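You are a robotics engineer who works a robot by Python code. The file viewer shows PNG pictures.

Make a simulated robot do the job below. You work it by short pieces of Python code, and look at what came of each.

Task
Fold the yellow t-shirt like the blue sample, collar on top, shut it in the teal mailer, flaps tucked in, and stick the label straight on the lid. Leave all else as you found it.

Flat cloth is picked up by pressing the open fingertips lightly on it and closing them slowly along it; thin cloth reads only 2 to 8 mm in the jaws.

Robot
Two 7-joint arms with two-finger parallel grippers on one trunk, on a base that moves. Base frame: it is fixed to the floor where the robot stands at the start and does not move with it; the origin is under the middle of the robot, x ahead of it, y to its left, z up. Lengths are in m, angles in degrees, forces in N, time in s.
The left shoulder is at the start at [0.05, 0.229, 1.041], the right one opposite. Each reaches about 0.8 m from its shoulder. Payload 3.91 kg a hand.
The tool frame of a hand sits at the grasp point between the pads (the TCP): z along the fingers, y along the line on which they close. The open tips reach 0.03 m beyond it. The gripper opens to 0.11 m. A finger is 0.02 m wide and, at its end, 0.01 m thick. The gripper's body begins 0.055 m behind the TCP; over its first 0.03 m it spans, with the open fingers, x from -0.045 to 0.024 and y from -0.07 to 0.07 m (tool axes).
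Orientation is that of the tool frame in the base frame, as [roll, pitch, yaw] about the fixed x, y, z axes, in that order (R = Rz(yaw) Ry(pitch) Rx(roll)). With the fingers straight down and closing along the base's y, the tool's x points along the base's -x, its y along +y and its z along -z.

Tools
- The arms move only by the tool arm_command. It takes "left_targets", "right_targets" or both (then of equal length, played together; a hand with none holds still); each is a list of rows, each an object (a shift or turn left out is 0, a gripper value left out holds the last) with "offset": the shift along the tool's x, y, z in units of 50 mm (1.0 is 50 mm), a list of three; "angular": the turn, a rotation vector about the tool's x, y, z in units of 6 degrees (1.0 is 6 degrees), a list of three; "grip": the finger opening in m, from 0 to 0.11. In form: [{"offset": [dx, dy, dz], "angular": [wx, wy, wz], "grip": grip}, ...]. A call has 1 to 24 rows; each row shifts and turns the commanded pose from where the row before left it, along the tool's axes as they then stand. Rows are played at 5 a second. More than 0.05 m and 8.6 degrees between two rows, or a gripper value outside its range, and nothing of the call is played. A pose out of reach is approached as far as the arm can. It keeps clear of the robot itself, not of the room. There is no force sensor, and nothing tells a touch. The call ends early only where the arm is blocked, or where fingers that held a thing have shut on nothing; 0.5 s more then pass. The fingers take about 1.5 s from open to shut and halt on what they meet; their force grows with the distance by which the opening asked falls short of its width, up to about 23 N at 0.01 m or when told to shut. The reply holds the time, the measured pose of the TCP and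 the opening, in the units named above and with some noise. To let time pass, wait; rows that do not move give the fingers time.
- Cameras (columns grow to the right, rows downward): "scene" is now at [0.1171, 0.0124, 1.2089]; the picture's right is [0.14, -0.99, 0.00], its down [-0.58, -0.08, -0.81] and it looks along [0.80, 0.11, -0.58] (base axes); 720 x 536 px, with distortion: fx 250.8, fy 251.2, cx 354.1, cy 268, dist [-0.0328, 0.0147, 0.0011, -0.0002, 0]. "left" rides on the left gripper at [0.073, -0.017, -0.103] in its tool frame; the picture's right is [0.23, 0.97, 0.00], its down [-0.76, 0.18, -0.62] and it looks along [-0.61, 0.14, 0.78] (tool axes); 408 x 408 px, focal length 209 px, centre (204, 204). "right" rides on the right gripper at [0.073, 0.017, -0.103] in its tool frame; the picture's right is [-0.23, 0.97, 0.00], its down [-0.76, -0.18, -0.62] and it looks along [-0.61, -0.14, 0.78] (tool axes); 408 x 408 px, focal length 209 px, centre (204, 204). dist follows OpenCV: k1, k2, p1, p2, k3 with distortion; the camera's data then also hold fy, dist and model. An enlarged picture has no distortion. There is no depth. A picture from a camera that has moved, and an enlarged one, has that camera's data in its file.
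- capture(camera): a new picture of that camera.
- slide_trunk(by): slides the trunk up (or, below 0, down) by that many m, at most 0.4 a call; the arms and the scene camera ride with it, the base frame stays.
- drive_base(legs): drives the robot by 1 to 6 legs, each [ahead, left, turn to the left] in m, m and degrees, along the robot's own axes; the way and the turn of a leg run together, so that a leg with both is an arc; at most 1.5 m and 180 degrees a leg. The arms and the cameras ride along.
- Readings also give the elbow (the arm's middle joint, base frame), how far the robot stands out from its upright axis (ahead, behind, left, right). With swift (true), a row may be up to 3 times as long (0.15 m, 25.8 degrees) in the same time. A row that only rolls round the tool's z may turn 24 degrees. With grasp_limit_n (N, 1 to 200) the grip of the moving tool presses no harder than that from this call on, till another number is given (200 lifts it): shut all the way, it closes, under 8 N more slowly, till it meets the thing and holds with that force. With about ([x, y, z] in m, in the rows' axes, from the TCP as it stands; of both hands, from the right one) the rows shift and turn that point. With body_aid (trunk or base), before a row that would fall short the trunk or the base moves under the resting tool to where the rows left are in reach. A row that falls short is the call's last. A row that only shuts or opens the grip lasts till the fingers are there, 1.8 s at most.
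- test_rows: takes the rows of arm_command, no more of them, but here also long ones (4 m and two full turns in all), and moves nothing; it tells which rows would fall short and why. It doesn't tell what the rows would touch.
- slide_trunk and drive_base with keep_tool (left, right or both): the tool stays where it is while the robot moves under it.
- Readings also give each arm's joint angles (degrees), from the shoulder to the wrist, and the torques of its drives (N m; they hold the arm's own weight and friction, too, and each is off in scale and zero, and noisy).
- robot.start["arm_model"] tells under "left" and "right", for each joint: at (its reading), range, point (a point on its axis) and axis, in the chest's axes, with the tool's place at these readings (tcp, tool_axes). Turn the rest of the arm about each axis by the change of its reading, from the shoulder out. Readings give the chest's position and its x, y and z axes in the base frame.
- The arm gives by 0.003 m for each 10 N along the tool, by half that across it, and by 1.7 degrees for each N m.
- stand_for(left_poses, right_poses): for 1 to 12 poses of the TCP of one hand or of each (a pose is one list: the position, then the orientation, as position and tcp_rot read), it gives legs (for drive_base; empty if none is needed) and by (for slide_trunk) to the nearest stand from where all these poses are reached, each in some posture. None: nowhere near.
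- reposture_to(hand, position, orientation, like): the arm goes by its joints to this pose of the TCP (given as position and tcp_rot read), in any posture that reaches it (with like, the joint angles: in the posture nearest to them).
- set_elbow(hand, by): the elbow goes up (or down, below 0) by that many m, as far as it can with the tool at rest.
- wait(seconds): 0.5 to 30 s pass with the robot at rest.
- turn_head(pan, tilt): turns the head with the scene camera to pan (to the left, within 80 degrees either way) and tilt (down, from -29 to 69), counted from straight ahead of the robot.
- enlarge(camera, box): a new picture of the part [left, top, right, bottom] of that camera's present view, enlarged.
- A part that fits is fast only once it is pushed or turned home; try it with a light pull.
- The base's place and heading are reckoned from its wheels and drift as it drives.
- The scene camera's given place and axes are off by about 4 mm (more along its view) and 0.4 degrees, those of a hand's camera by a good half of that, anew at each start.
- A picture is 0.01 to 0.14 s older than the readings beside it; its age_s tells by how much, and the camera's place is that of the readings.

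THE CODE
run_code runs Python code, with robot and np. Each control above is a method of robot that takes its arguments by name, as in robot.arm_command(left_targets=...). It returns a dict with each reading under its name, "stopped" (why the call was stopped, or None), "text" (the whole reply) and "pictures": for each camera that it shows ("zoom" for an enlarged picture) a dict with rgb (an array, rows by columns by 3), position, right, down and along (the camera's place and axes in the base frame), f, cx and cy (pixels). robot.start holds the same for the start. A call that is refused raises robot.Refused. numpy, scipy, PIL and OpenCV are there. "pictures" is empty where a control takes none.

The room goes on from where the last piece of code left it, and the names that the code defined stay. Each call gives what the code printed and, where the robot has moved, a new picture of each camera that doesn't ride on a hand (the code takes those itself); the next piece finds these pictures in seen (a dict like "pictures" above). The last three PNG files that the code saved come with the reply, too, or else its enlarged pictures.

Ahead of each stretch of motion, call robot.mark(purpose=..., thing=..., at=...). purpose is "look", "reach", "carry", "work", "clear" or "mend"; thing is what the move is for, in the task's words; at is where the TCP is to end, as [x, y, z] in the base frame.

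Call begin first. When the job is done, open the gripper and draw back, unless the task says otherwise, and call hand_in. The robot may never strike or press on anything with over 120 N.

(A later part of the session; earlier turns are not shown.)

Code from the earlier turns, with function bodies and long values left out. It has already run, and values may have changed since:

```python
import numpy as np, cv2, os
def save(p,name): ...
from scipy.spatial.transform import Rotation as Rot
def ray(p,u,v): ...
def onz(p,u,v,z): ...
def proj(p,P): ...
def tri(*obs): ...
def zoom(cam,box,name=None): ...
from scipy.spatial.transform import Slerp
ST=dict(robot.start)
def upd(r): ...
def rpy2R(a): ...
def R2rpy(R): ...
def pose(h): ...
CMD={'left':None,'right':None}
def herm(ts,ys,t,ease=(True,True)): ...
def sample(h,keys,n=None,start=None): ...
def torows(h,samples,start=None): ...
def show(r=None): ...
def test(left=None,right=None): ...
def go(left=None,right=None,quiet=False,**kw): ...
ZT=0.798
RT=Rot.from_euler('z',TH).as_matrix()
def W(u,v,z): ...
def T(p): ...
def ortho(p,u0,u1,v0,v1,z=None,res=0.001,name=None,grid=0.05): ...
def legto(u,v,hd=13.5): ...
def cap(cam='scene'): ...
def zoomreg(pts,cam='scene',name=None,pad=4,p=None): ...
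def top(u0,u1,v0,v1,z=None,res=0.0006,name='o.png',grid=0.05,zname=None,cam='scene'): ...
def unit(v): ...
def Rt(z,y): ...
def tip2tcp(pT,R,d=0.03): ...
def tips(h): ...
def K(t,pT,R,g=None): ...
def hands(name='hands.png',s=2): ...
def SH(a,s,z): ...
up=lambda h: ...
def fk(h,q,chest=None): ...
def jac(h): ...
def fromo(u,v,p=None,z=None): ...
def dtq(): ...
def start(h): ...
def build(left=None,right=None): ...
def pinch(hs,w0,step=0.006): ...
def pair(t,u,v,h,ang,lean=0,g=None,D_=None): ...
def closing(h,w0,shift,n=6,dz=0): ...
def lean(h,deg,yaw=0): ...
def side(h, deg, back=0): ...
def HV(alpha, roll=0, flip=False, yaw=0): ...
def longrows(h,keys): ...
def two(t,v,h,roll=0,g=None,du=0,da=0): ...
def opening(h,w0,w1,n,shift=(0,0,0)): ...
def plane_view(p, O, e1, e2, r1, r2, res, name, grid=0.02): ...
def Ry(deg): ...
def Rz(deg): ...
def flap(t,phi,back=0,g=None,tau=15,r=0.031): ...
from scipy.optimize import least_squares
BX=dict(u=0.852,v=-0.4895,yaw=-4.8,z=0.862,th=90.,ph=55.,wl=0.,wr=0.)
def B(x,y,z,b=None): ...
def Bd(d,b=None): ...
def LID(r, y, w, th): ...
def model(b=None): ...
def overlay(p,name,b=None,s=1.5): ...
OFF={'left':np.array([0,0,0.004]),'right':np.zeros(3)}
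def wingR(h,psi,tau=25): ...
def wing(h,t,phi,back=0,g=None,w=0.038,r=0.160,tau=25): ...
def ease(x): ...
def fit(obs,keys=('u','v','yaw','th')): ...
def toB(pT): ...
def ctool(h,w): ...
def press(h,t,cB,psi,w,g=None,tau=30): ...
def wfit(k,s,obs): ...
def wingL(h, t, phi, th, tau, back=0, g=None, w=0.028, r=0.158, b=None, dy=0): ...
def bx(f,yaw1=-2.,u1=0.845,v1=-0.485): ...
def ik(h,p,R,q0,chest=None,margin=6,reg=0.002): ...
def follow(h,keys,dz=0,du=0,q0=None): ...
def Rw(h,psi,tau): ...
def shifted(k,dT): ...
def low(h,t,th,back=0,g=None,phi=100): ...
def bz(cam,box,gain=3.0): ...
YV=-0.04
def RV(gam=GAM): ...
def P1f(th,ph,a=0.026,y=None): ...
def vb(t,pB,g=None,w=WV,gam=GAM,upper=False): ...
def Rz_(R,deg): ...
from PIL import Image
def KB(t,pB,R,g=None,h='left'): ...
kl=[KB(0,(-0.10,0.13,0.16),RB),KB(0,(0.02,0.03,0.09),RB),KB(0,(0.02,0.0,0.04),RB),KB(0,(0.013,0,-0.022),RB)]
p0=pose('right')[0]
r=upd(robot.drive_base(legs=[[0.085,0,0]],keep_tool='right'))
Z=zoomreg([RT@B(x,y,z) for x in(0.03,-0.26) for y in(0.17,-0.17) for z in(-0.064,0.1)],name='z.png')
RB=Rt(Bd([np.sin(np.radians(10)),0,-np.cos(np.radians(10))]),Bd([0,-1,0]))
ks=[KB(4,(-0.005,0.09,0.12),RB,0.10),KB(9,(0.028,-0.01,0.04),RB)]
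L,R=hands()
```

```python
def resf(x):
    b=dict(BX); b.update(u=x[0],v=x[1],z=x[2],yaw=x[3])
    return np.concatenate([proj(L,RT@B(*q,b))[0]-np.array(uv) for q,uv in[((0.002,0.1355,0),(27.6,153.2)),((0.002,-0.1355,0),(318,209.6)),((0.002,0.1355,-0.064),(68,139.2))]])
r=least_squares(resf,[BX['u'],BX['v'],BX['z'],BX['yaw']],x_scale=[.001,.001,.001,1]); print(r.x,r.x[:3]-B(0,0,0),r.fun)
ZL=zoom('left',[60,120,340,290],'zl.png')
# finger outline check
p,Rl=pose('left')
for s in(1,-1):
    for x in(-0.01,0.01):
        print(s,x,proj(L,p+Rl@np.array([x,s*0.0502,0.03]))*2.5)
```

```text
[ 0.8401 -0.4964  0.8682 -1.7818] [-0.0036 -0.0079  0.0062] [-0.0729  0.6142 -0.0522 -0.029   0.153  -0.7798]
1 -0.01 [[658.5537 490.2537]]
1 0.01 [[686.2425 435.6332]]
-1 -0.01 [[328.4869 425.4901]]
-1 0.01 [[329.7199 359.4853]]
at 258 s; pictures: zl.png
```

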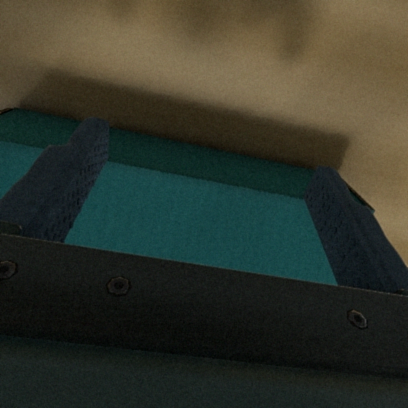

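```python
OFF['left']=np.array([-0.0036,-0.0079,0.005])
ks=[KB(3,(0.026,-0.015,-0.005),RB),KB(6,(0.0145,-0.017,-0.022),RB)]
go(left=ks,quiet=True)
robot.mark(purpose='work',thing='front flap of the teal mailer',at=[float(x) for x in vb(0,P1f(21,88))[1]])
for th,ph in[(25,58),(23,70),(21,88),(19,105),(18,110),(14,104),(12,100)]:
    f=np.radians(ph); print(th,ph,'finger',np.round(P1f(th,ph),4),'flap tip',np.round(LID(0.211+0.058*np.cos(f),0,0.058*np.sin(f),th),4),'crease',np.round(LID(0.211,0,0,th),4))
print('now', toB(T(pose('right')[0]+pose('right')[1]@np.array([0,0.0163,0.03]))))
go(right=[vb(4,P1f(23.5,72)),vb(8,P1f(22,86))])
Z=zoomreg([RT@B(x,y,z) for x in(0.03,-0.26) for y in(0.17,-0.17) for z in(-0.064,0.1)],name='z.png')
L,R=hands()
```

```text
left err mm [1.2 1.3 1.7] deg 0.5 w 0.1005
25 58 finger [-0.2139 -0.04    0.0763] flap tip [-0.2399  0.      0.0576] crease [-0.1912  0.      0.0892]
23 70 finger [-0.2131 -0.04    0.0645] flap tip [-0.2338  0.      0.04  ] crease [-0.1942  0.      0.0824]
21 88 finger [-0.2085 -0.04    0.0523] flap tip [-0.2196  0.      0.0222] crease [-0.197   0.      0.0756]
19 105 finger [-0.2028 -0.04    0.0429] flap tip [-0.2036  0.      0.0108] crease [-0.1995  0.      0.0687]
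18 110 finger [-0.2013 -0.04    0.0392] flap tip [-0.1986  0.      0.0072] crease [-0.2007  0.      0.0652]
14 104 finger [-0.2062 -0.04    0.025 ] flap tip [-0.2047  0.     -0.007 ] crease [-0.2047  0.      0.051 ]
12 100 finger [-0.2088 -0.04    0.0179] flap tip [-0.2084  0.     -0.0141] crease [-0.2064  0.      0.0439]
now [-0.2183 -0.0382  0.0778]
right err mm [-2.6  0.7  1.5] deg 0.4 w 0.0343
t 261.4 stopped None
  left [ 0.9463 -0.2998  0.8757] [179.9, -10.4, 11.7] w 0.1004 q [79.4, -12.5, -98.3, 28.9, 83.2, -70.2, -137.9] el [0.646, -0.184, 1.124]
  right [ 0.7347 -0.3577  0.9541] [-150.3, 0.1, -78.5] w 0.0343 q [69.6, 24.8, -84.5, 125.9, 43.2, -102.4, 5.8] el [0.7397, -0.659, 1.0831]
  base [0.3451, -0.3998, 13.7] chest [0.3457, -0.4038, 1.182] out [0.69, 0.3, 0.3, 0.39]
at 262 s; pictures: scene, z.png, hands.png
```

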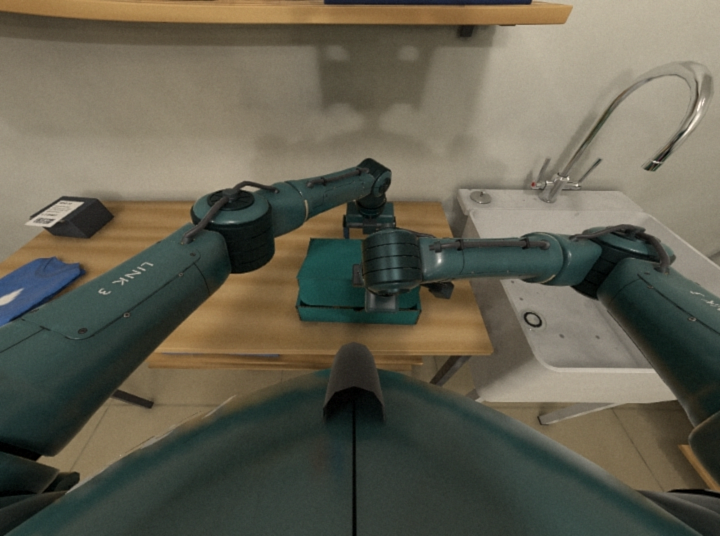

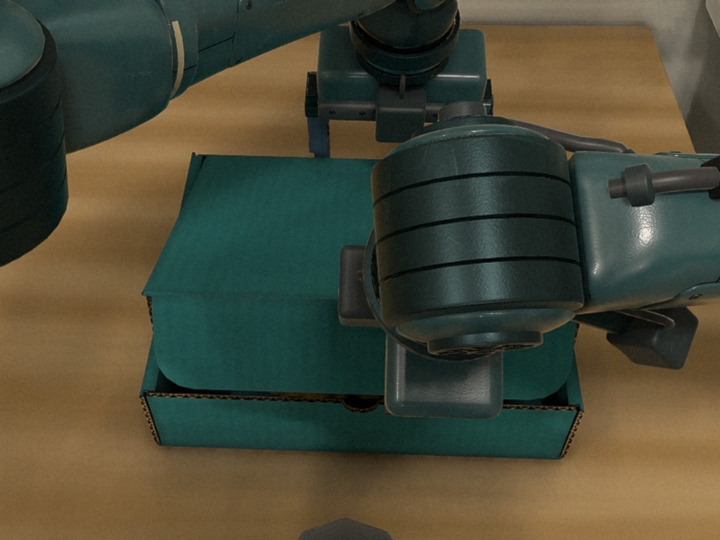

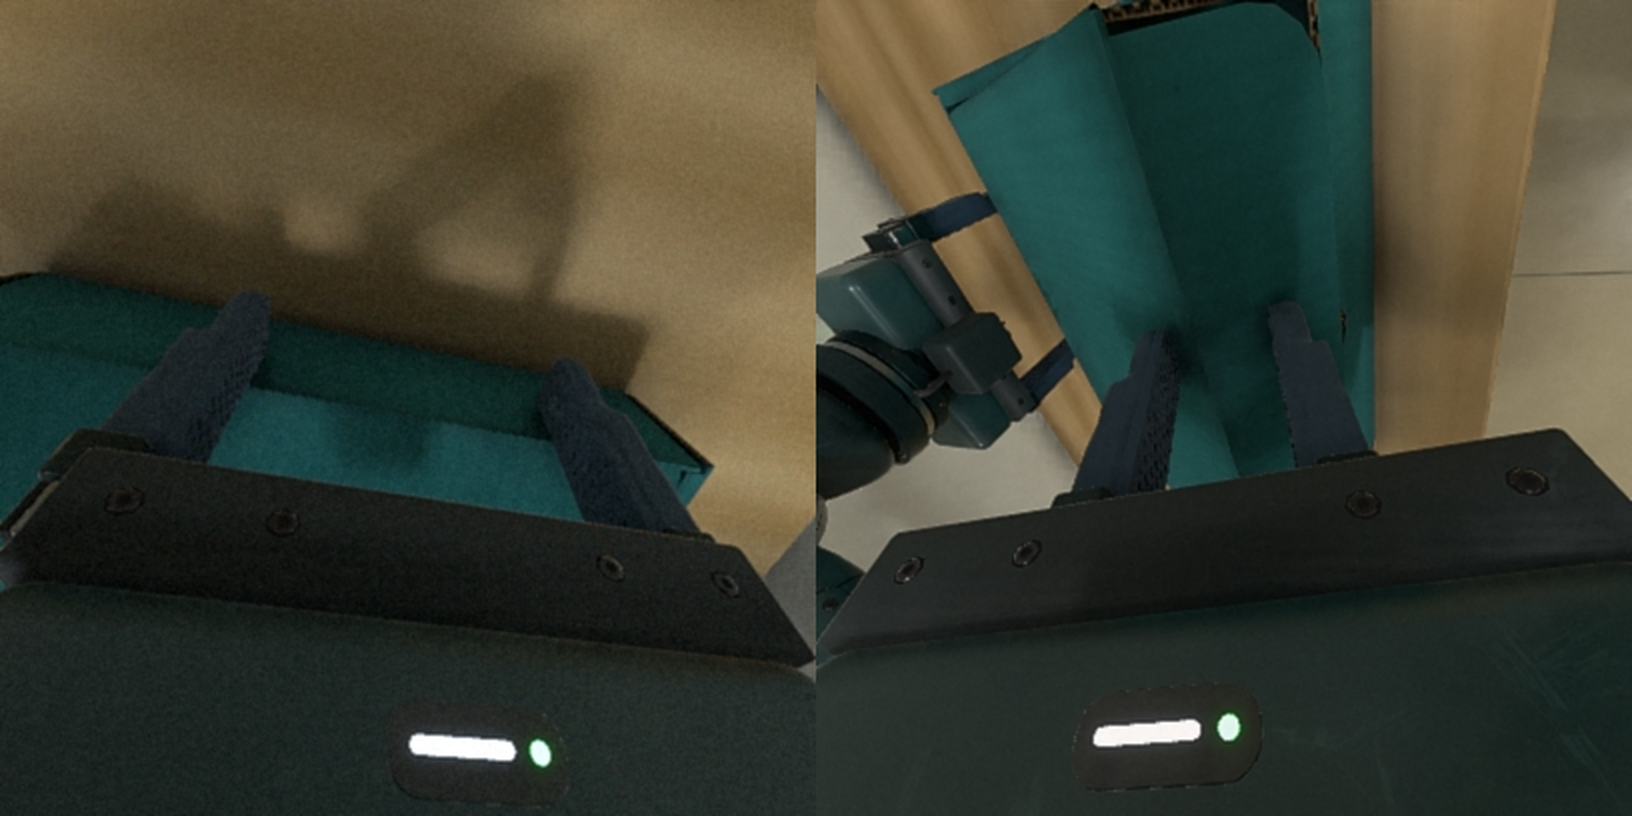

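```python
fit([(Z,'FLt',(140,392)),(Z,'FRt',(583,408)),(Z,'FLb',(157,445)),(Z,'FRb',(560,459)),(Z,'BLt',(193,153)),(Z,'LL',(141,294))])
BX['ph']=86
overlay(Z,'ov.png'); 
ZR=zoom('right',[170,0,310,140],'zr.png'); overlay(ZR,'ovr.png',s=2)
print('lower finger',toB(T(pose('right')[0]+pose('right')[1]@np.array([0,0.017,0.03]))),'upper',toB(T(pose('right')[0]+pose('right')[1]@np.array([0,-0.017,0.03]))))
print([k for k in ST.keys()]); print(ST['right_joint torques'] if 'right_joint torques' in ST else '')
```

```text
{'u': 0.8427, 'v': -0.4877, 'yaw': -2.0431, 'z': 0.862, 'th': 21.5456, 'ph': 58, 'wl': 88, 'wr': 88} rms 1.08
lower finger [-0.2104 -0.0391  0.0576] upper [-0.1809 -0.0391  0.0745]
['stopped', 'text', 't', 'left_position', 'left_tcp_rot', 'left_width', 'left_joint angles', 'left_joint torques', 'left_elbow', 'right_position', 'right_tcp_rot', 'right_width', 'right_joint angles', 'right_joint torques', 'right_elbow', 'trunk travel left (down, up)', 'robot x, y, heading', 'stands out', 'chest position', 'chest axes', 'head pan, tilt', 'pictures', 'arm_model', "left joints allow a turn about the tool's z of", "right joints allow a turn about the tool's z of"]
[10.79, 1.88, 5.37, -1.13, -1.38, -0.06, -0.08]
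at 262 s; pictures: ov.png, zr.png, ovr.png
```

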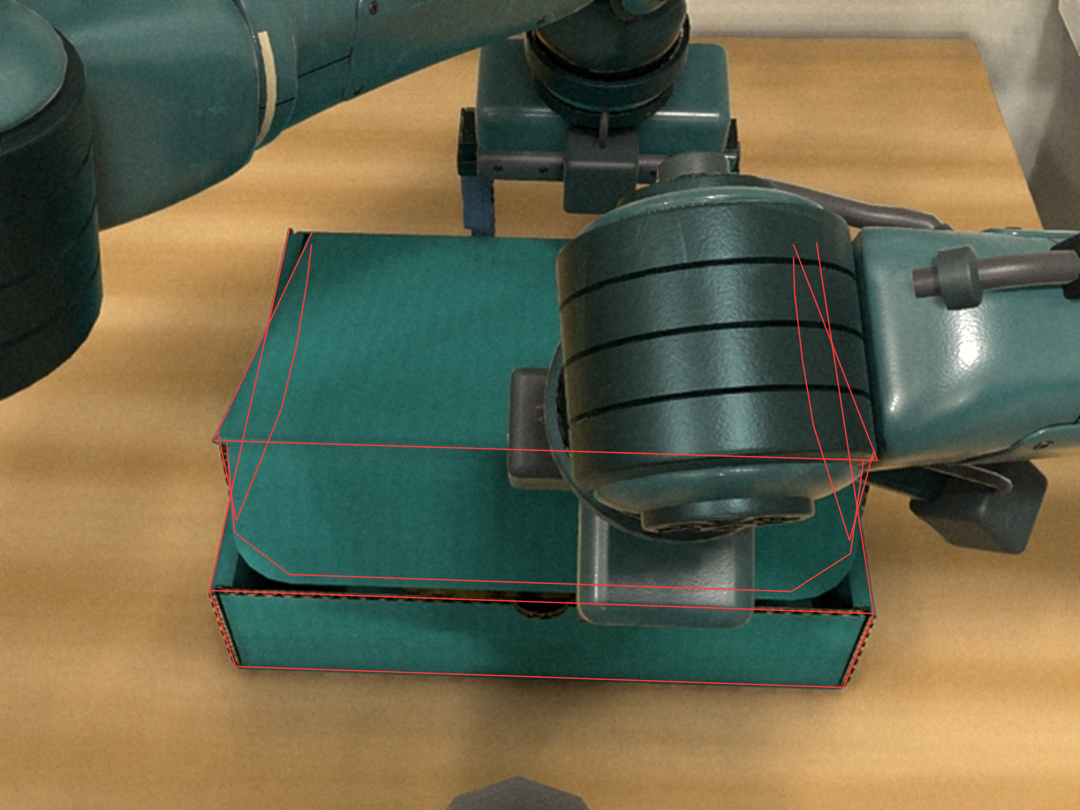

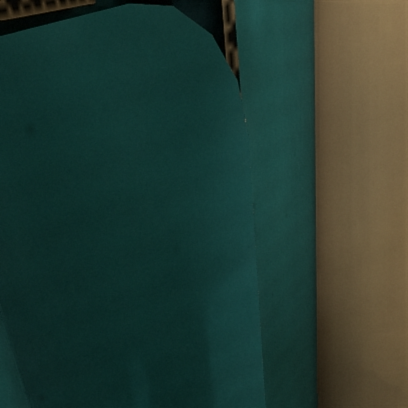

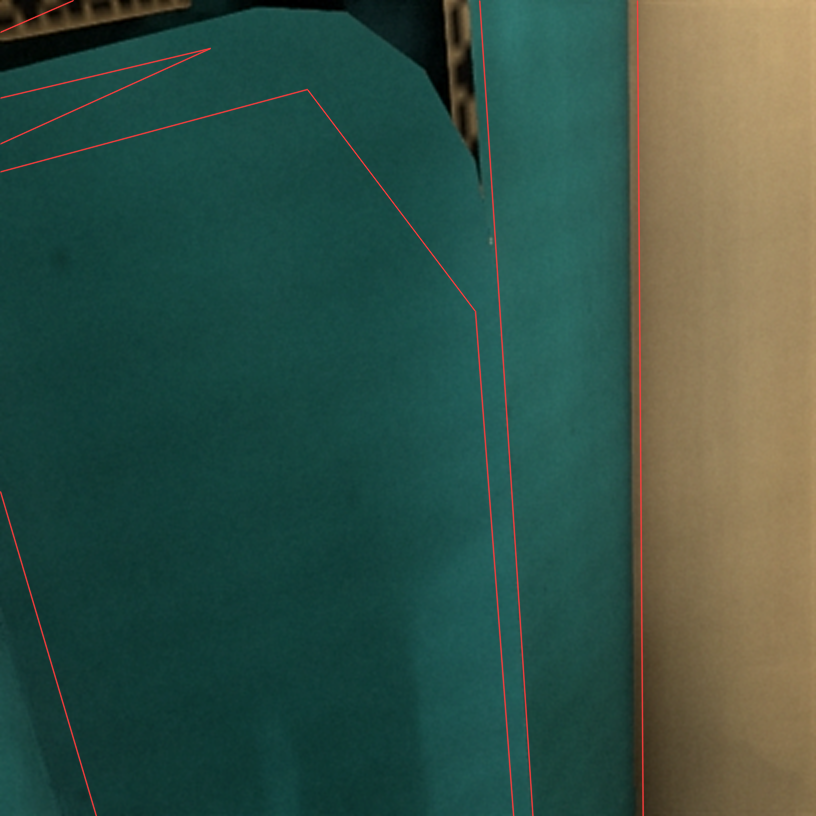

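```python
go(right=[vb(3,(-0.203,YV,0.0505)),vb(6,(-0.1975,YV,0.0445))],quiet=True)
Z=zoomreg([RT@B(x,y,z) for x in(0.03,-0.26) for y in(0.17,-0.17) for z in(-0.064,0.1)],name='z.png')
L,R=hands()
def fing():
    p,Rr=pose('right'); w=ST['right_width']/2
    print('lower finger',toB(T(p+Rr@np.array([0,w,0.03]))),'upper',toB(T(p+Rr@np.array([0,-w,0.03]))))
fing()
```

```text
right err mm [-3.2  0.5  1.5] deg 0.6 w 0.0343
lower finger [-0.2015 -0.0388  0.0456] upper [-0.1716 -0.0387  0.0625]
at 263 s; pictures: scene, z.png, hands.png
```

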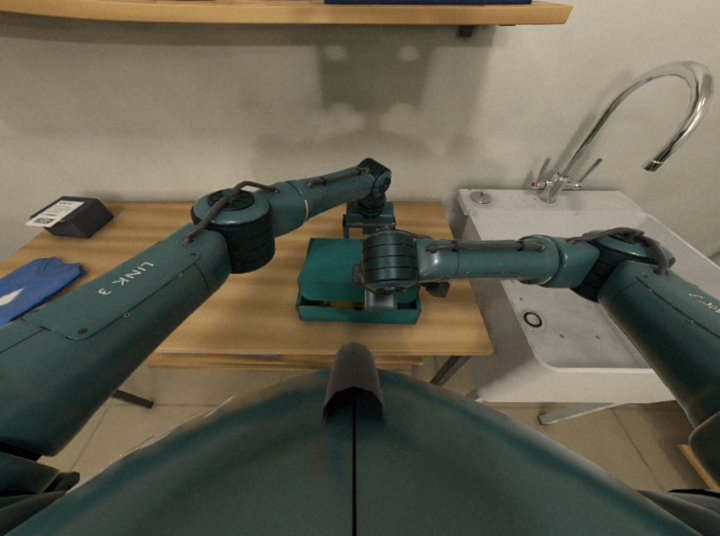

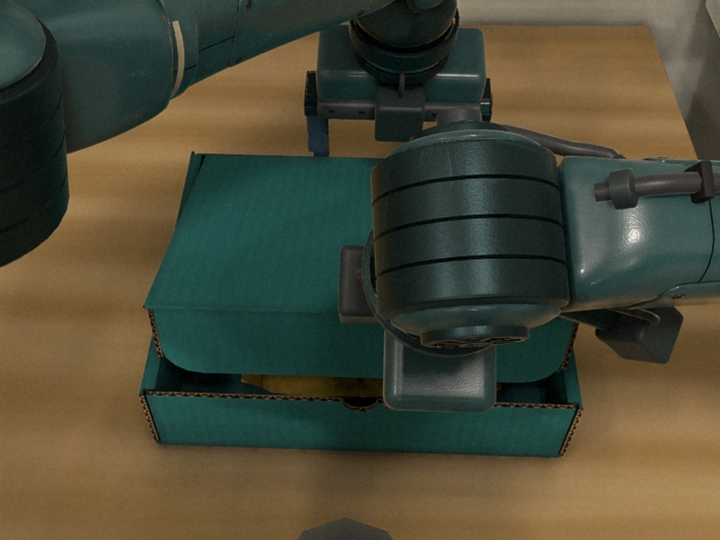

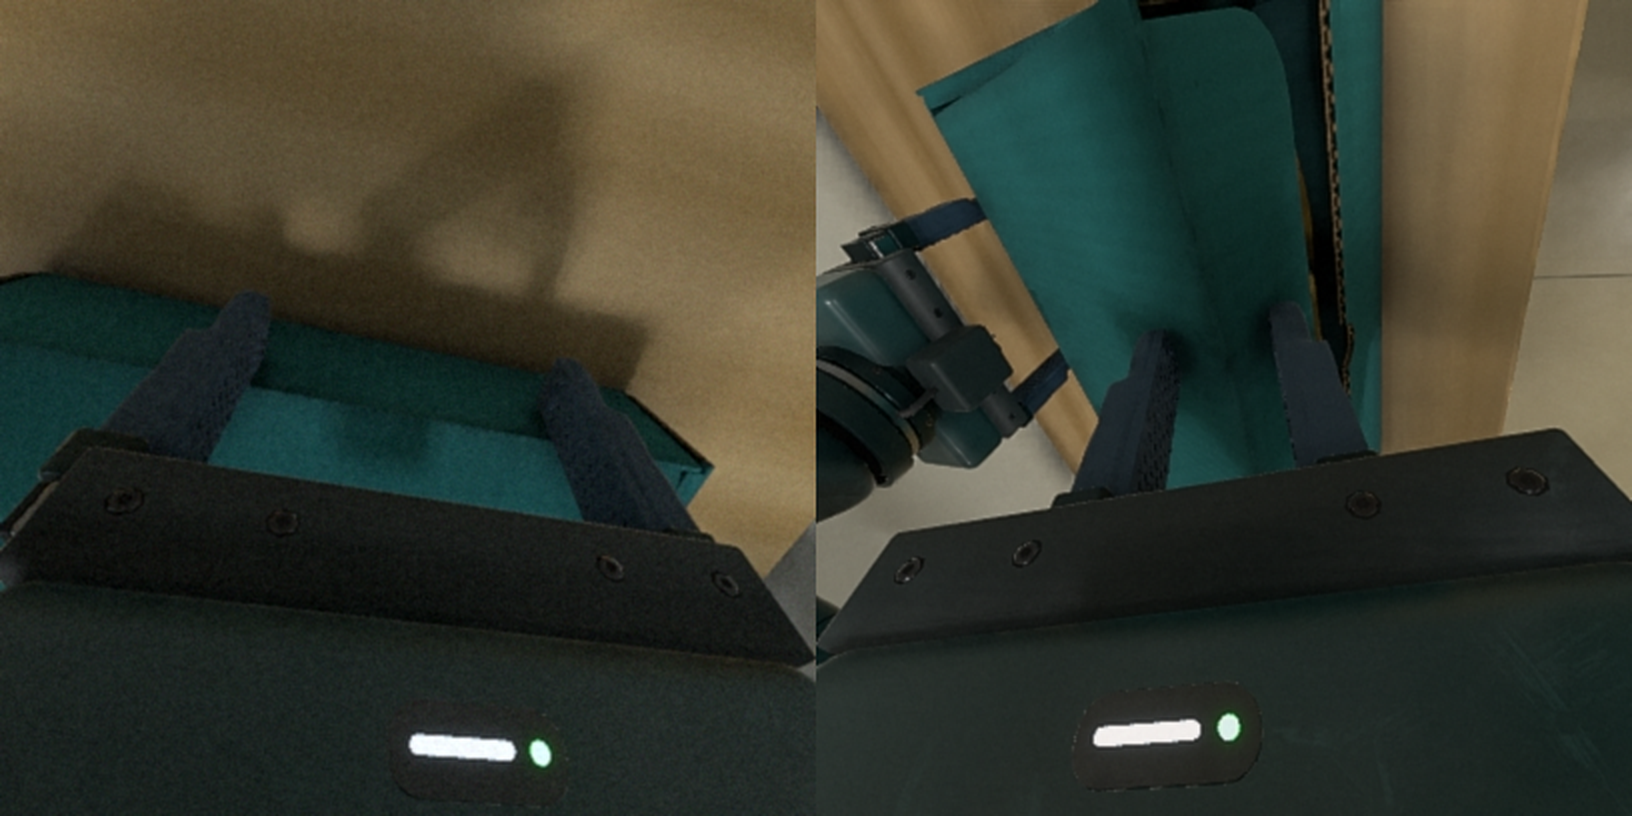

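```python
robot.mark(purpose='work',thing='lid of the teal mailer, front flap going in',at=[float(x) for x in vb(0,(-0.2065,YV,0.013))[1]])
go(right=[vb(3,(-0.2015,YV,0.029)),vb(7,(-0.2065,YV,0.013))],quiet=True)
Z=zoomreg([RT@B(x,y,z) for x in(0.03,-0.26) for y in(0.17,-0.17) for z in(-0.064,0.1)],name='z.png')
L,R=hands(); fing()
```

```text
right err mm [-1.6  1.   0.8] deg 0.3 w 0.0356
lower finger [-0.2091 -0.0386  0.0131] upper [-0.1782 -0.0386  0.0308]
at 265 s; pictures: scene, z.png, hands.png
```

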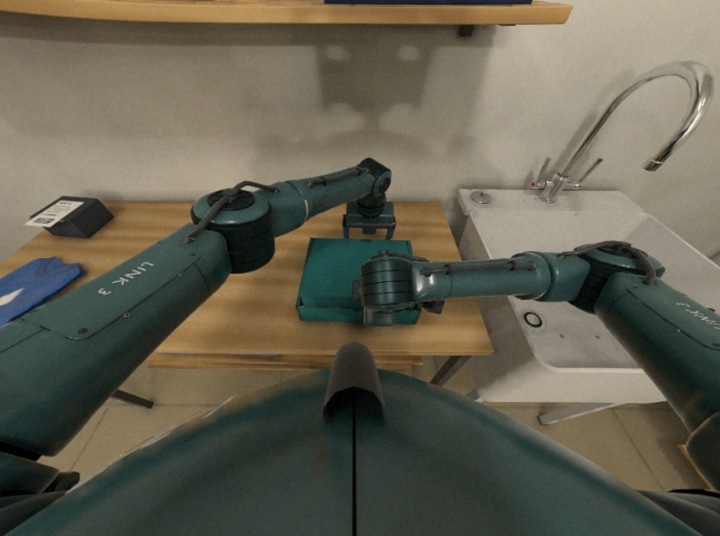

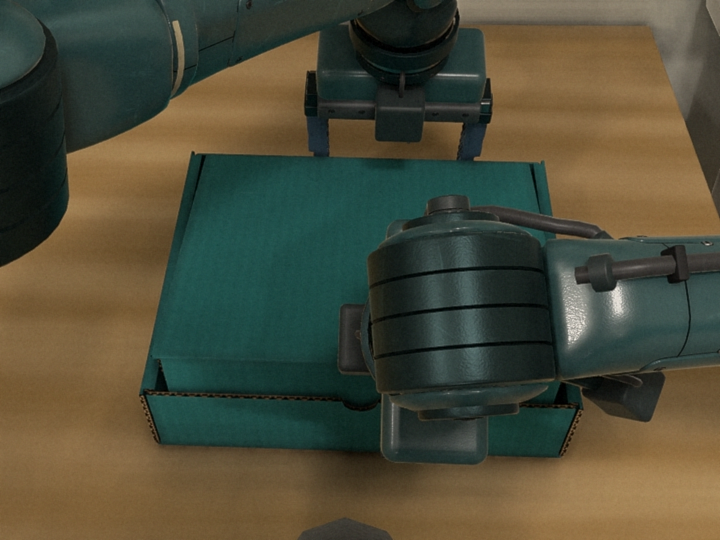

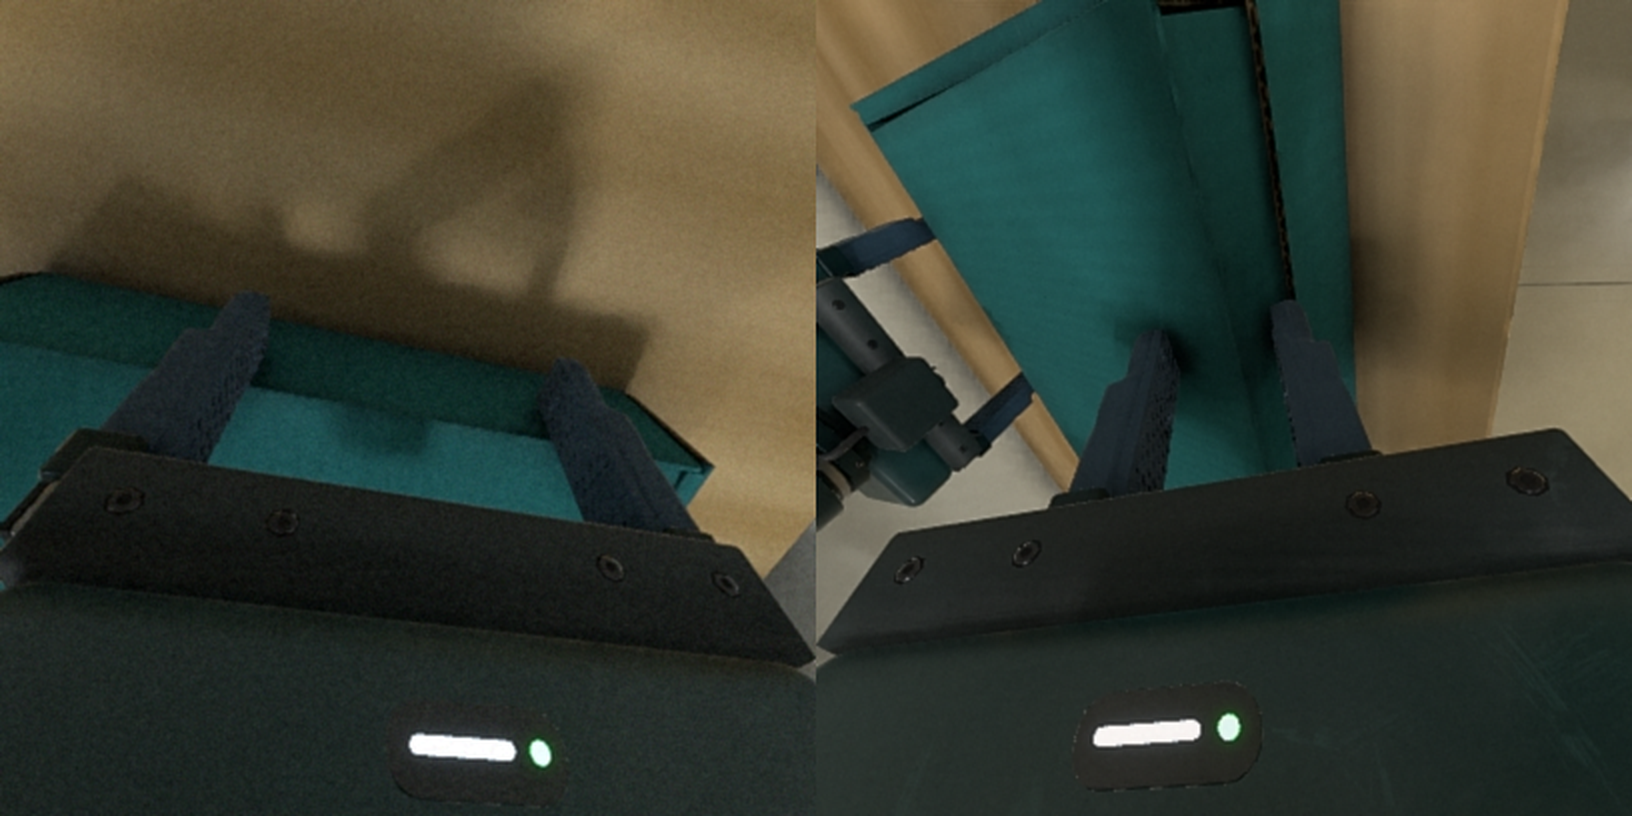

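```python
p,Rr=CMD['right']; u0=toB(T(p+Rr@np.array([0,-0.0178,0.03]))); print(u0)
robot.mark(purpose='work',thing='lid of the teal mailer, pressed shut',at=[float(x) for x in vb(0,(-0.180,YV,0.002),w=0.062,upper=True)[1]])
ks=[]
for i,w in enumerate([0.042,0.049,0.056,0.062]): ks.append(vb(i+1,(u0[0]-0.0005*i,YV,u0[2]-0.0004*i),g=w,w=w,upper=True))
ks+=[vb(7,(-0.179,YV,0.014),w=0.062,upper=True),vb(11,(-0.180,YV,0.002),w=0.062,upper=True)]
go(right=ks,quiet=True)
Z=zoomreg([RT@B(x,y,z) for x in(0.03,-0.26) for y in(0.17,-0.17) for z in(-0.064,0.1)],name='z.png')
L,R=hands(); fing()
```

```text
[-0.1768 -0.04    0.0301]
right err mm [0.3 0.3 1. ] deg 0.4 w 0.0622
lower finger [-0.2331 -0.0398 -0.0281] upper [-0.1795 -0.0397  0.0034]
at 268 s; pictures: scene, z.png, hands.png
```

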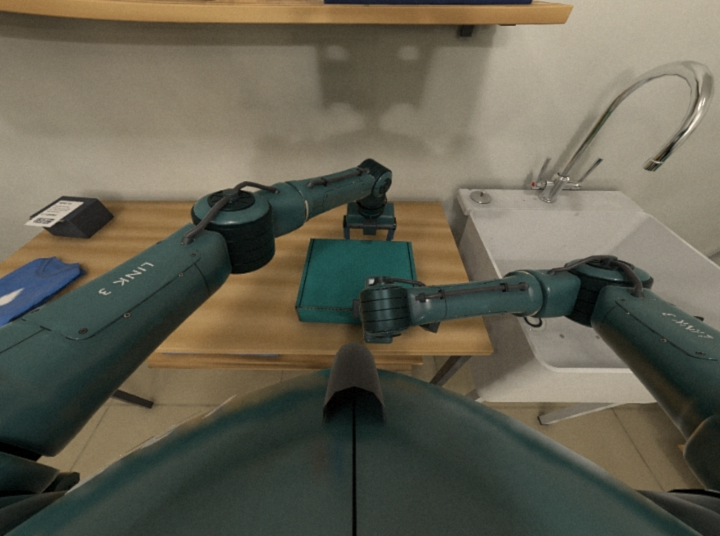

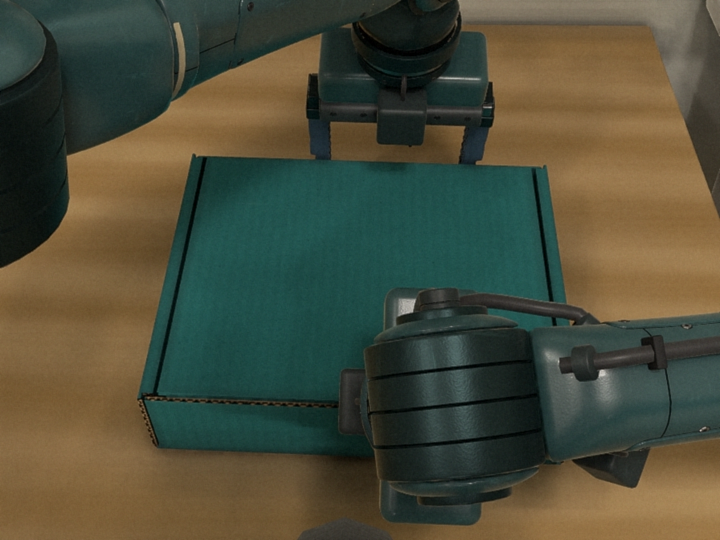

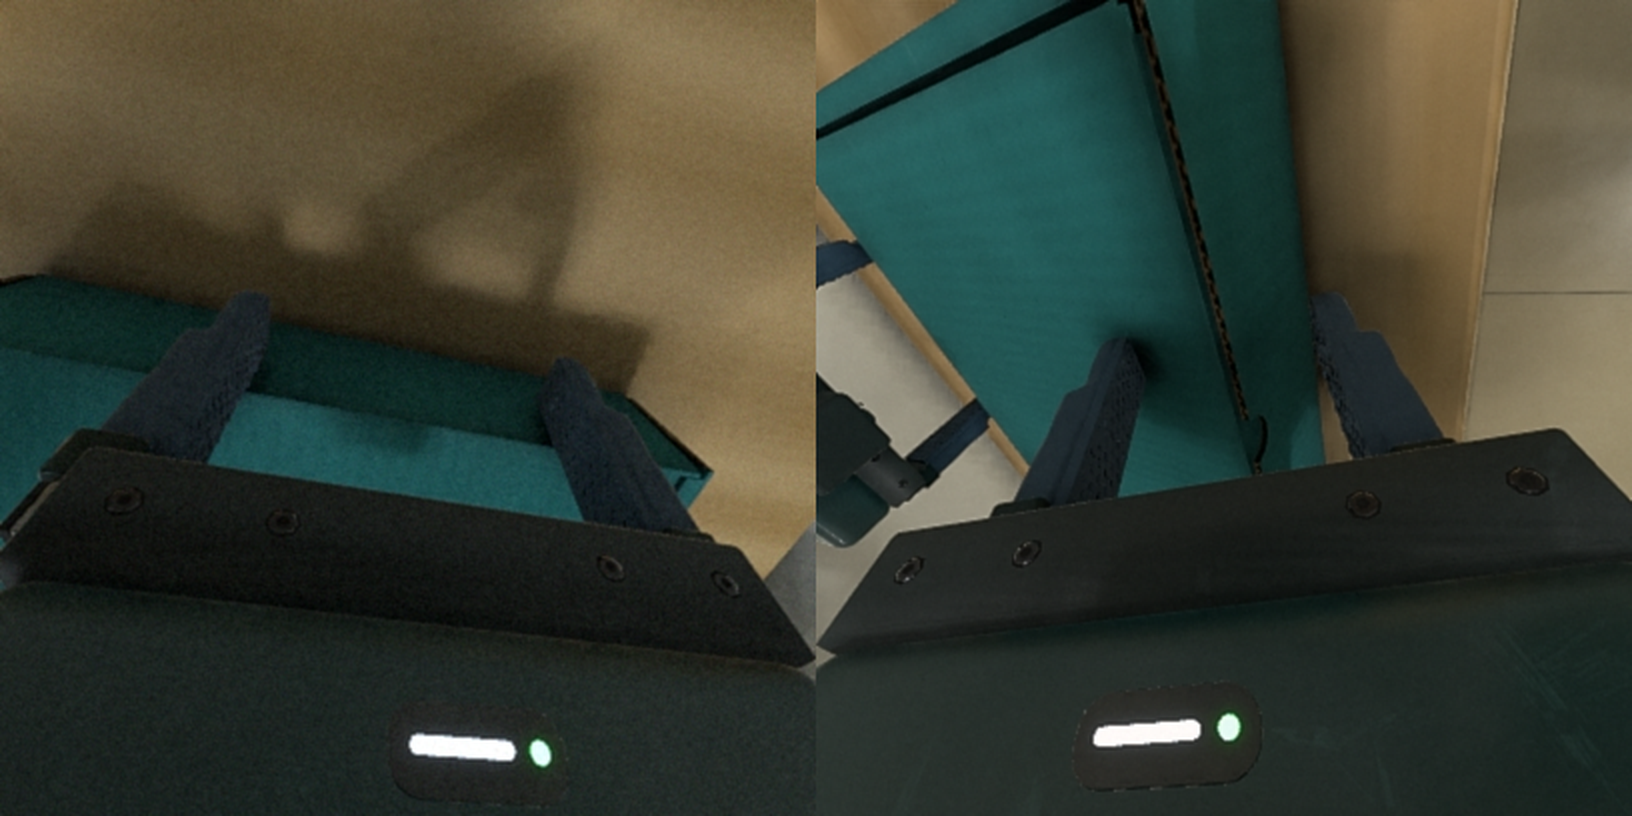

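```python
Z1=zoomreg([RT@B(x,y,z) for x in(-0.16,-0.23) for y in(0.145,0.0) for z in(-0.03,0.01)],name='z1.png')
Z2=zoom('right',[100,0,220,120],'z2.png')
Z3=zoom('right',[170,150,270,250],'z3.png')
print(ST['right_joint torques'])
```

```text
[8.62, -0.2, 3.94, 1.89, -0.18, 0.16, 0.01]
at 268 s; pictures: z1.png, z2.png, z3.png
```

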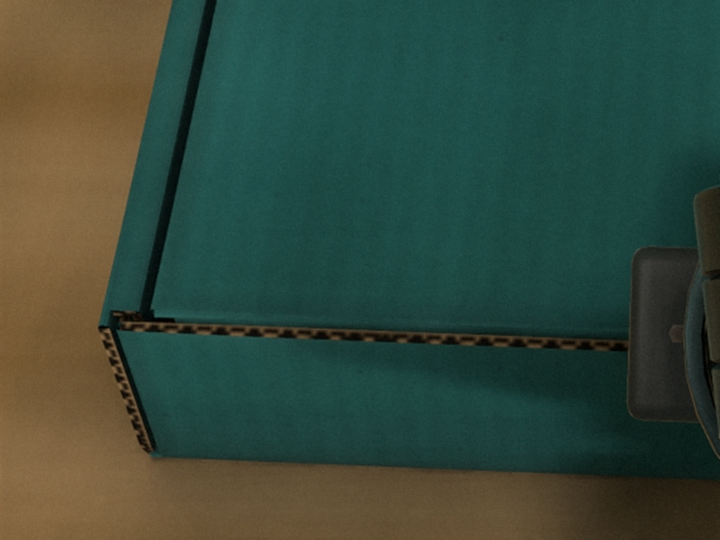

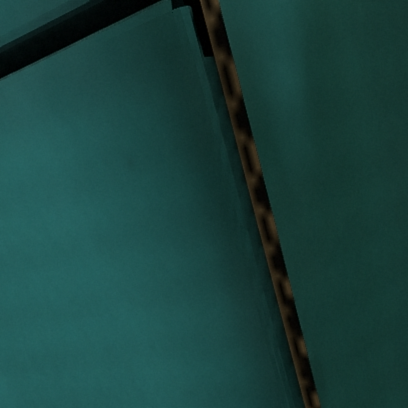

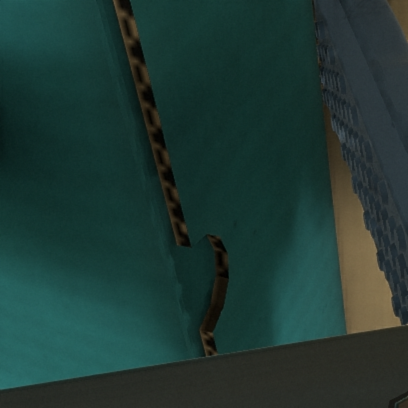

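```python
go(right=[vb(3,(-0.180,YV,-0.002),w=0.062,upper=True)],quiet=True); fing(); print(ST['right_joint torques'])
Z1=zoomreg([RT@B(x,y,z) for x in(-0.16,-0.23) for y in(0.145,0.0) for z in(-0.03,0.01)],name='z1.png')
Z2=zoom('right',[100,0,220,120],'z2.png')
DL=zoom('scene',[15,185,125,250],'z3.png')
```

```text
right err mm [0.2 0.2 1.4] deg 0.4 w 0.0622
lower finger [-0.2332 -0.0398 -0.0317] upper [-0.1796 -0.0398 -0.0002]
[8.65, -0.19, 4.15, 2.07, -0.08, 0.13, -0.02]
at 268 s; pictures: scene, z1.png, z2.png, z3.png
```

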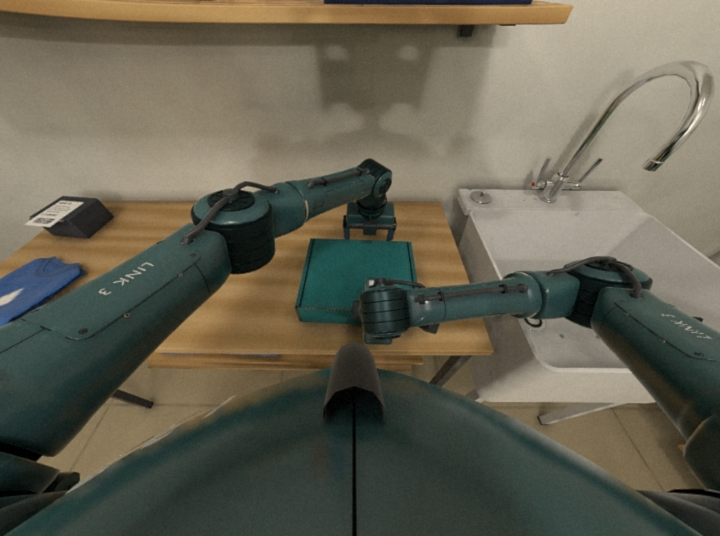

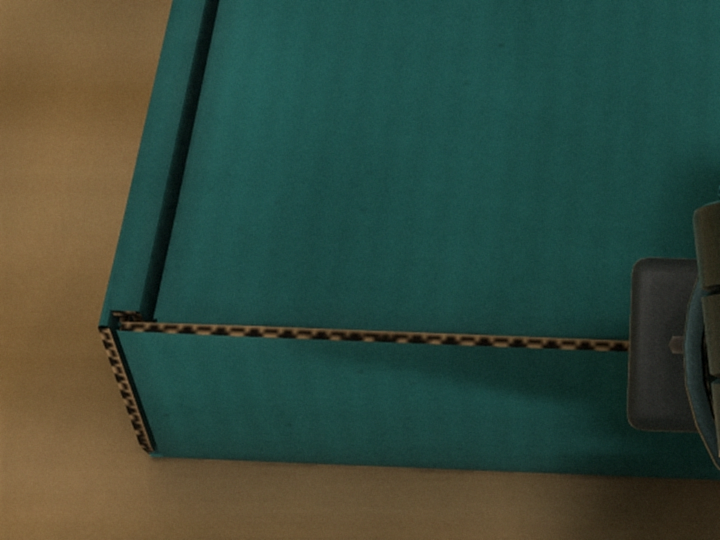

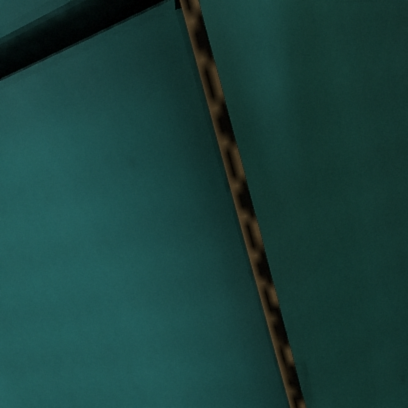

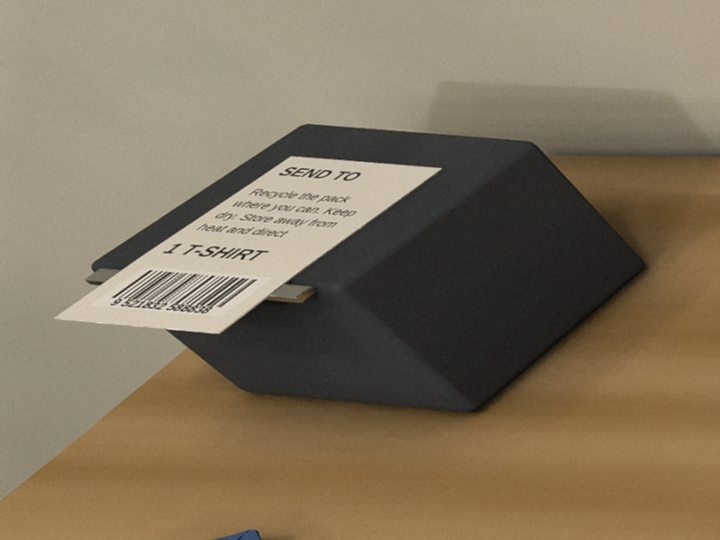

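```python
bot={'nr':(475,413),'nl':(246,392),'fr':(649,267)}
for k,v in bot.items(): print(k,T(onz(DL,*v,ZT)))
for z in(0.06,0.065,0.07,0.075,0.08):
    print(z,[np.round(T(onz(DL,*v,ZT+z))[:2],4) for v in[(342,281),(90,262),(537,140),(301,123)]])
    print('    label',[np.round(T(onz(DL,*v,ZT+z))[:2],4) for v in[(54,319),(218,333),(442,168),(291,156)]])
print(T(DL['position']))
```

```text
nr [0.9112 0.3586 0.798 ]
nl [0.9251 0.4765 0.798 ]
fr [1.0186 0.3451 0.798 ]
0.06 [array([0.9327, 0.3834]), array([0.9456, 0.5072]), array([1.0404, 0.3688]), array([1.0543, 0.4949])]
    label [array([0.9063, 0.4896]), array([0.8973, 0.4108]), array([1.0174, 0.3989]), array([1.0268, 0.4787])]
0.065 [array([0.9265, 0.3744]), array([0.9393, 0.4968]), array([1.0331, 0.3599]), array([1.0469, 0.4847])]
    label [array([0.9004, 0.4794]), array([0.8915, 0.4014]), array([1.0103, 0.3896]), array([1.0196, 0.4686])]
0.07 [array([0.9203, 0.3653]), array([0.933 , 0.4864]), array([1.0258, 0.3509]), array([1.0394, 0.4744])]
    label [array([0.8945, 0.4692]), array([0.8857, 0.392 ]), array([1.0032, 0.3804]), array([1.0124, 0.4585])]
0.075 [array([0.9141, 0.3562]), array([0.9266, 0.476 ]), array([1.0185, 0.342 ]), array([1.0319, 0.4641])]
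    label [array([0.8886, 0.459 ]), array([0.8799, 0.3826]), array([0.9961, 0.3711]), array([1.0052, 0.4484])]
0.08 [array([0.9079, 0.3471]), array([0.9203, 0.4656]), array([1.0111, 0.3331]), array([1.0244, 0.4538])]
    label [array([0.8827, 0.4488]), array([0.8741, 0.3732]), array([0.989 , 0.3619]), array([0.9981, 0.4383])]
[ 0.3493 -0.4731  1.3293]
at 268 s; pictures: none, as the robot has not moved
```

```python
def RLab(tilt,yaw):
    g=np.radians(tilt); return Rt(Rz(yaw)@np.array([np.cos(g),0,-np.sin(g)]),Rz(yaw)@np.array([np.sin(g),0,np.cos(g)]))
print(T(ST['chest position']))
def fol(h,keys,bu,bv,dz=0,q0=None,n=5):
    c=W(bu,bv,ST['chest position'][2]+dz); C=np.array(ST['chest axes']).T; q=np.array(ST[h+'_joint angles'] if q0 is None else q0,float)
    p,R=fk(h,q,(c,C))[:2]
    for k in keys:
        sl=Slerp([0,1],Rot.from_matrix([R,k[2]]))
        for a in np.linspace(0,1,n+1)[1:]:
            q,ep,er=ik(h,p+(k[1]-p)*a,sl(a).as_matrix(),q,(c,C))
        p,R=k[1],k[2]; pts=fk(h,q,(c,C))[2]
        print('  ',h,np.round(q),round(ep,1),round(er,1),'el',np.round(T(pts[3]),3),'wr',np.round(T(pts[5]),3))
    return q
bu0,bv0=T(ST['chest position'])[:2]
for bu,bv in[(0.18,0.0),(0.18,0.12),(0.2,0.2)]:
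    print('stand',bu,bv)
    d=np.array([bu0-bu,bv0-bv,0])
    pre=np.array([0.83,0.43,0.93])
    q=fol('left',[KB(0,(0.02,0.02,0.08),RB),K(0,pre+d,RLab(25,-7))],bu0,bv0,n=10)
    q=fol('left',[K(0,(0.905,0.42,0.875),RLab(25,-7)),K(0,(0.91,0.42,0.95),RLab(30,-7))],bu,bv,q0=q)
    for b2 in[(0.16,-0.56),(0.18,-0.50)]:
        q2=fol('left',[K(0,(0.70,-0.49,0.875),RLab(25,-2))],*b2,q0=q,n=10)
```

```text
[ 0.2423 -0.4733  1.182 ]
stand 0.18 0.0
   left [  90.   -2.  -95.   45.   86.  -79. -135.] 0.0 0.0 el [ 0.601 -0.271  1.181] wr [ 0.822 -0.475  1.164]
   left [ 53.  66. -69.  82.  46. -12. -56.] 0.0 0.0 el [0.409 0.032 1.103] wr [ 0.694 -0.019  1.023]
   left [  72.   47. -103.   52.   59.    4.  -53.] 0.0 0.0 el [0.441 0.444 1.108] wr [0.707 0.444 0.968]
   left [ 100.   44. -141.   59.   54.    4.  -23.] 0.0 0.0 el [0.459 0.436 1.208] wr [0.721 0.443 1.06 ]
   left [  63.   29. -101.  108.   -8.  -78.   10.] 0.0 0.0 el [ 0.458 -0.198  1.052] wr [ 0.501 -0.483  0.968]
   left [  63.   18. -103.  104.   -6.  -85.   11.] 0.0 0.0 el [ 0.495 -0.192  1.042] wr [ 0.501 -0.483  0.968]
stand 0.18 0.12
   left [  90.   -2.  -95.   45.   86.  -79. -135.] 0.0 0.0 el [ 0.601 -0.271  1.181] wr [ 0.822 -0.475  1.164]
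   left [ 50.  57. -65.  94.  16. -30. -30.] 0.0 0.0 el [0.436 0.007 1.072] wr [ 0.694 -0.139  1.023]
   left [ 55.  41. -69.  66.  17. -19. -34.] 0.0 0.0 el [0.433 0.54  1.046] wr [0.707 0.444 0.968]
   left [ 69.  46. -79.  73.  41. -29. -47.] 0.0 0.0 el [0.446 0.557 1.104] wr [0.721 0.443 1.06 ]
   left [ 42.  29. -77. 108. -16. -74.  -9.] 0.0 0.0 el [ 0.402 -0.199  0.977] wr [ 0.501 -0.483  0.968]
   left [ 43.  19. -80. 104. -19. -81.  -8.] 0.0 0.0 el [ 0.436 -0.19   0.964] wr [ 0.501 -0.483  0.968]
stand 0.2 0.2
   left [  90.   -2.  -95.   45.   86.  -79. -135.] 0.0 0.0 el [ 0.601 -0.271  1.181] wr [ 0.822 -0.475  1.164]
   left [ 52.  51. -70. 102.   7. -43. -20.] 0.0 0.0 el [ 0.459 -0.013  1.059] wr [ 0.674 -0.219  1.023]
   left [ 54.  37. -71.  76.   4. -31. -21.] 0.0 0.0 el [0.46  0.603 1.034] wr [0.707 0.444 0.968]
   left [ 66.  41. -76.  82.  27. -40. -34.] 0.0 0.0 el [0.478 0.617 1.088] wr [0.721 0.443 1.06 ]
   left [ 45.  29. -79. 108. -15. -74.  -7.] 0.0 0.0 el [ 0.409 -0.197  0.985] wr [ 0.501 -0.483  0.968]
   left [ 45.  19. -83. 104. -17. -81.  -6.] 0.0 0.0 el [ 0.443 -0.188  0.972] wr [ 0.501 -0.483  0.968]
at 268 s; pictures: none, as the robot has not moved
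```

```python
P0=robot.start['pictures']['scene']
Image.fromarray(P0['rgb']).resize((1440,1072),Image.LANCZOS).save('start.png')
print(T(P0['position']))
```

```text
[ 0.1168 -0.0153  1.2089]
at 268 s; pictures: start.png
```

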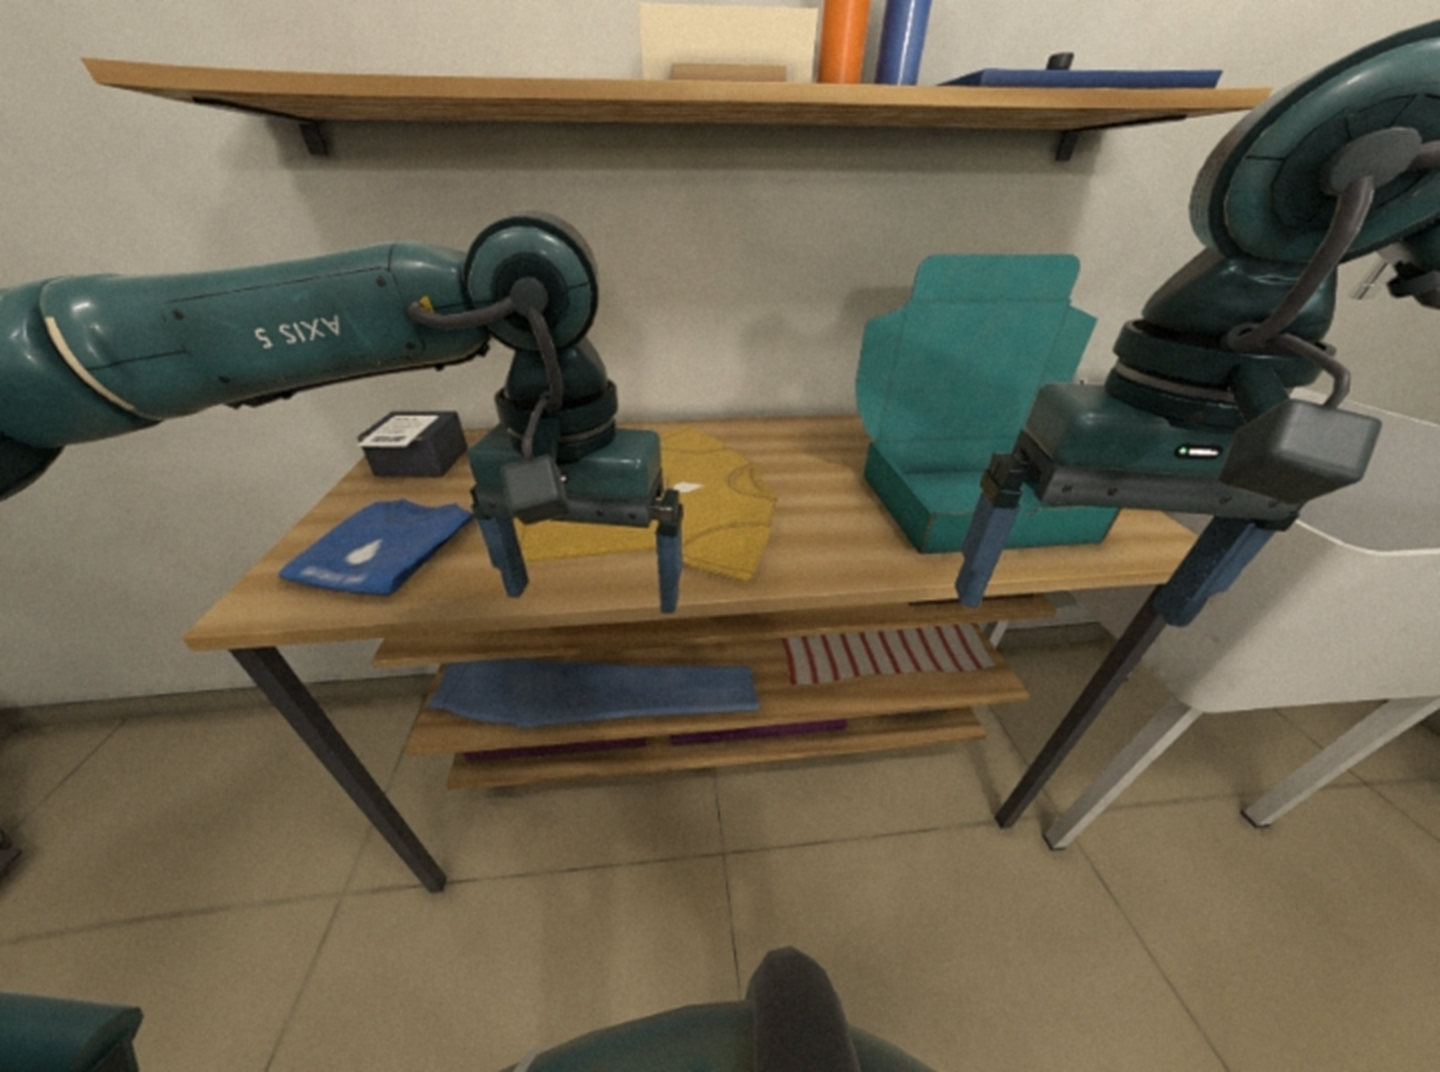

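```python
robot.mark(purpose='clear',thing='teal mailer',at=[float(x) for x in vb(0,(-0.182,YV-0.003,0.03),w=0.062,upper=True)[1]])
go(left=[KB(2,(0.022,-0.017,-0.008),RB),KB(5,(0.028,-0.012,0.035),RB)],right=[vb(5,(-0.182,YV-0.003,0.03),w=0.062,upper=True)],quiet=True)
Z=zoomreg([RT@B(x,y,z) for x in(0.03,-0.26) for y in(0.17,-0.17) for z in(-0.064,0.1)],name='z.png')
Z1=zoomreg([RT@B(x,y,z) for x in(-0.16,-0.23) for y in(0.145,0.0) for z in(-0.03,0.01)],name='z1.png')
L,R=hands()
```

```text
left err mm [0.2 0.1 0.9] deg 0.1 w 0.1004
right err mm [ 0.9  0.1 -0.1] deg 0.1 w 0.0619
at 270 s; pictures: scene, z.png, z1.png, hands.png
```

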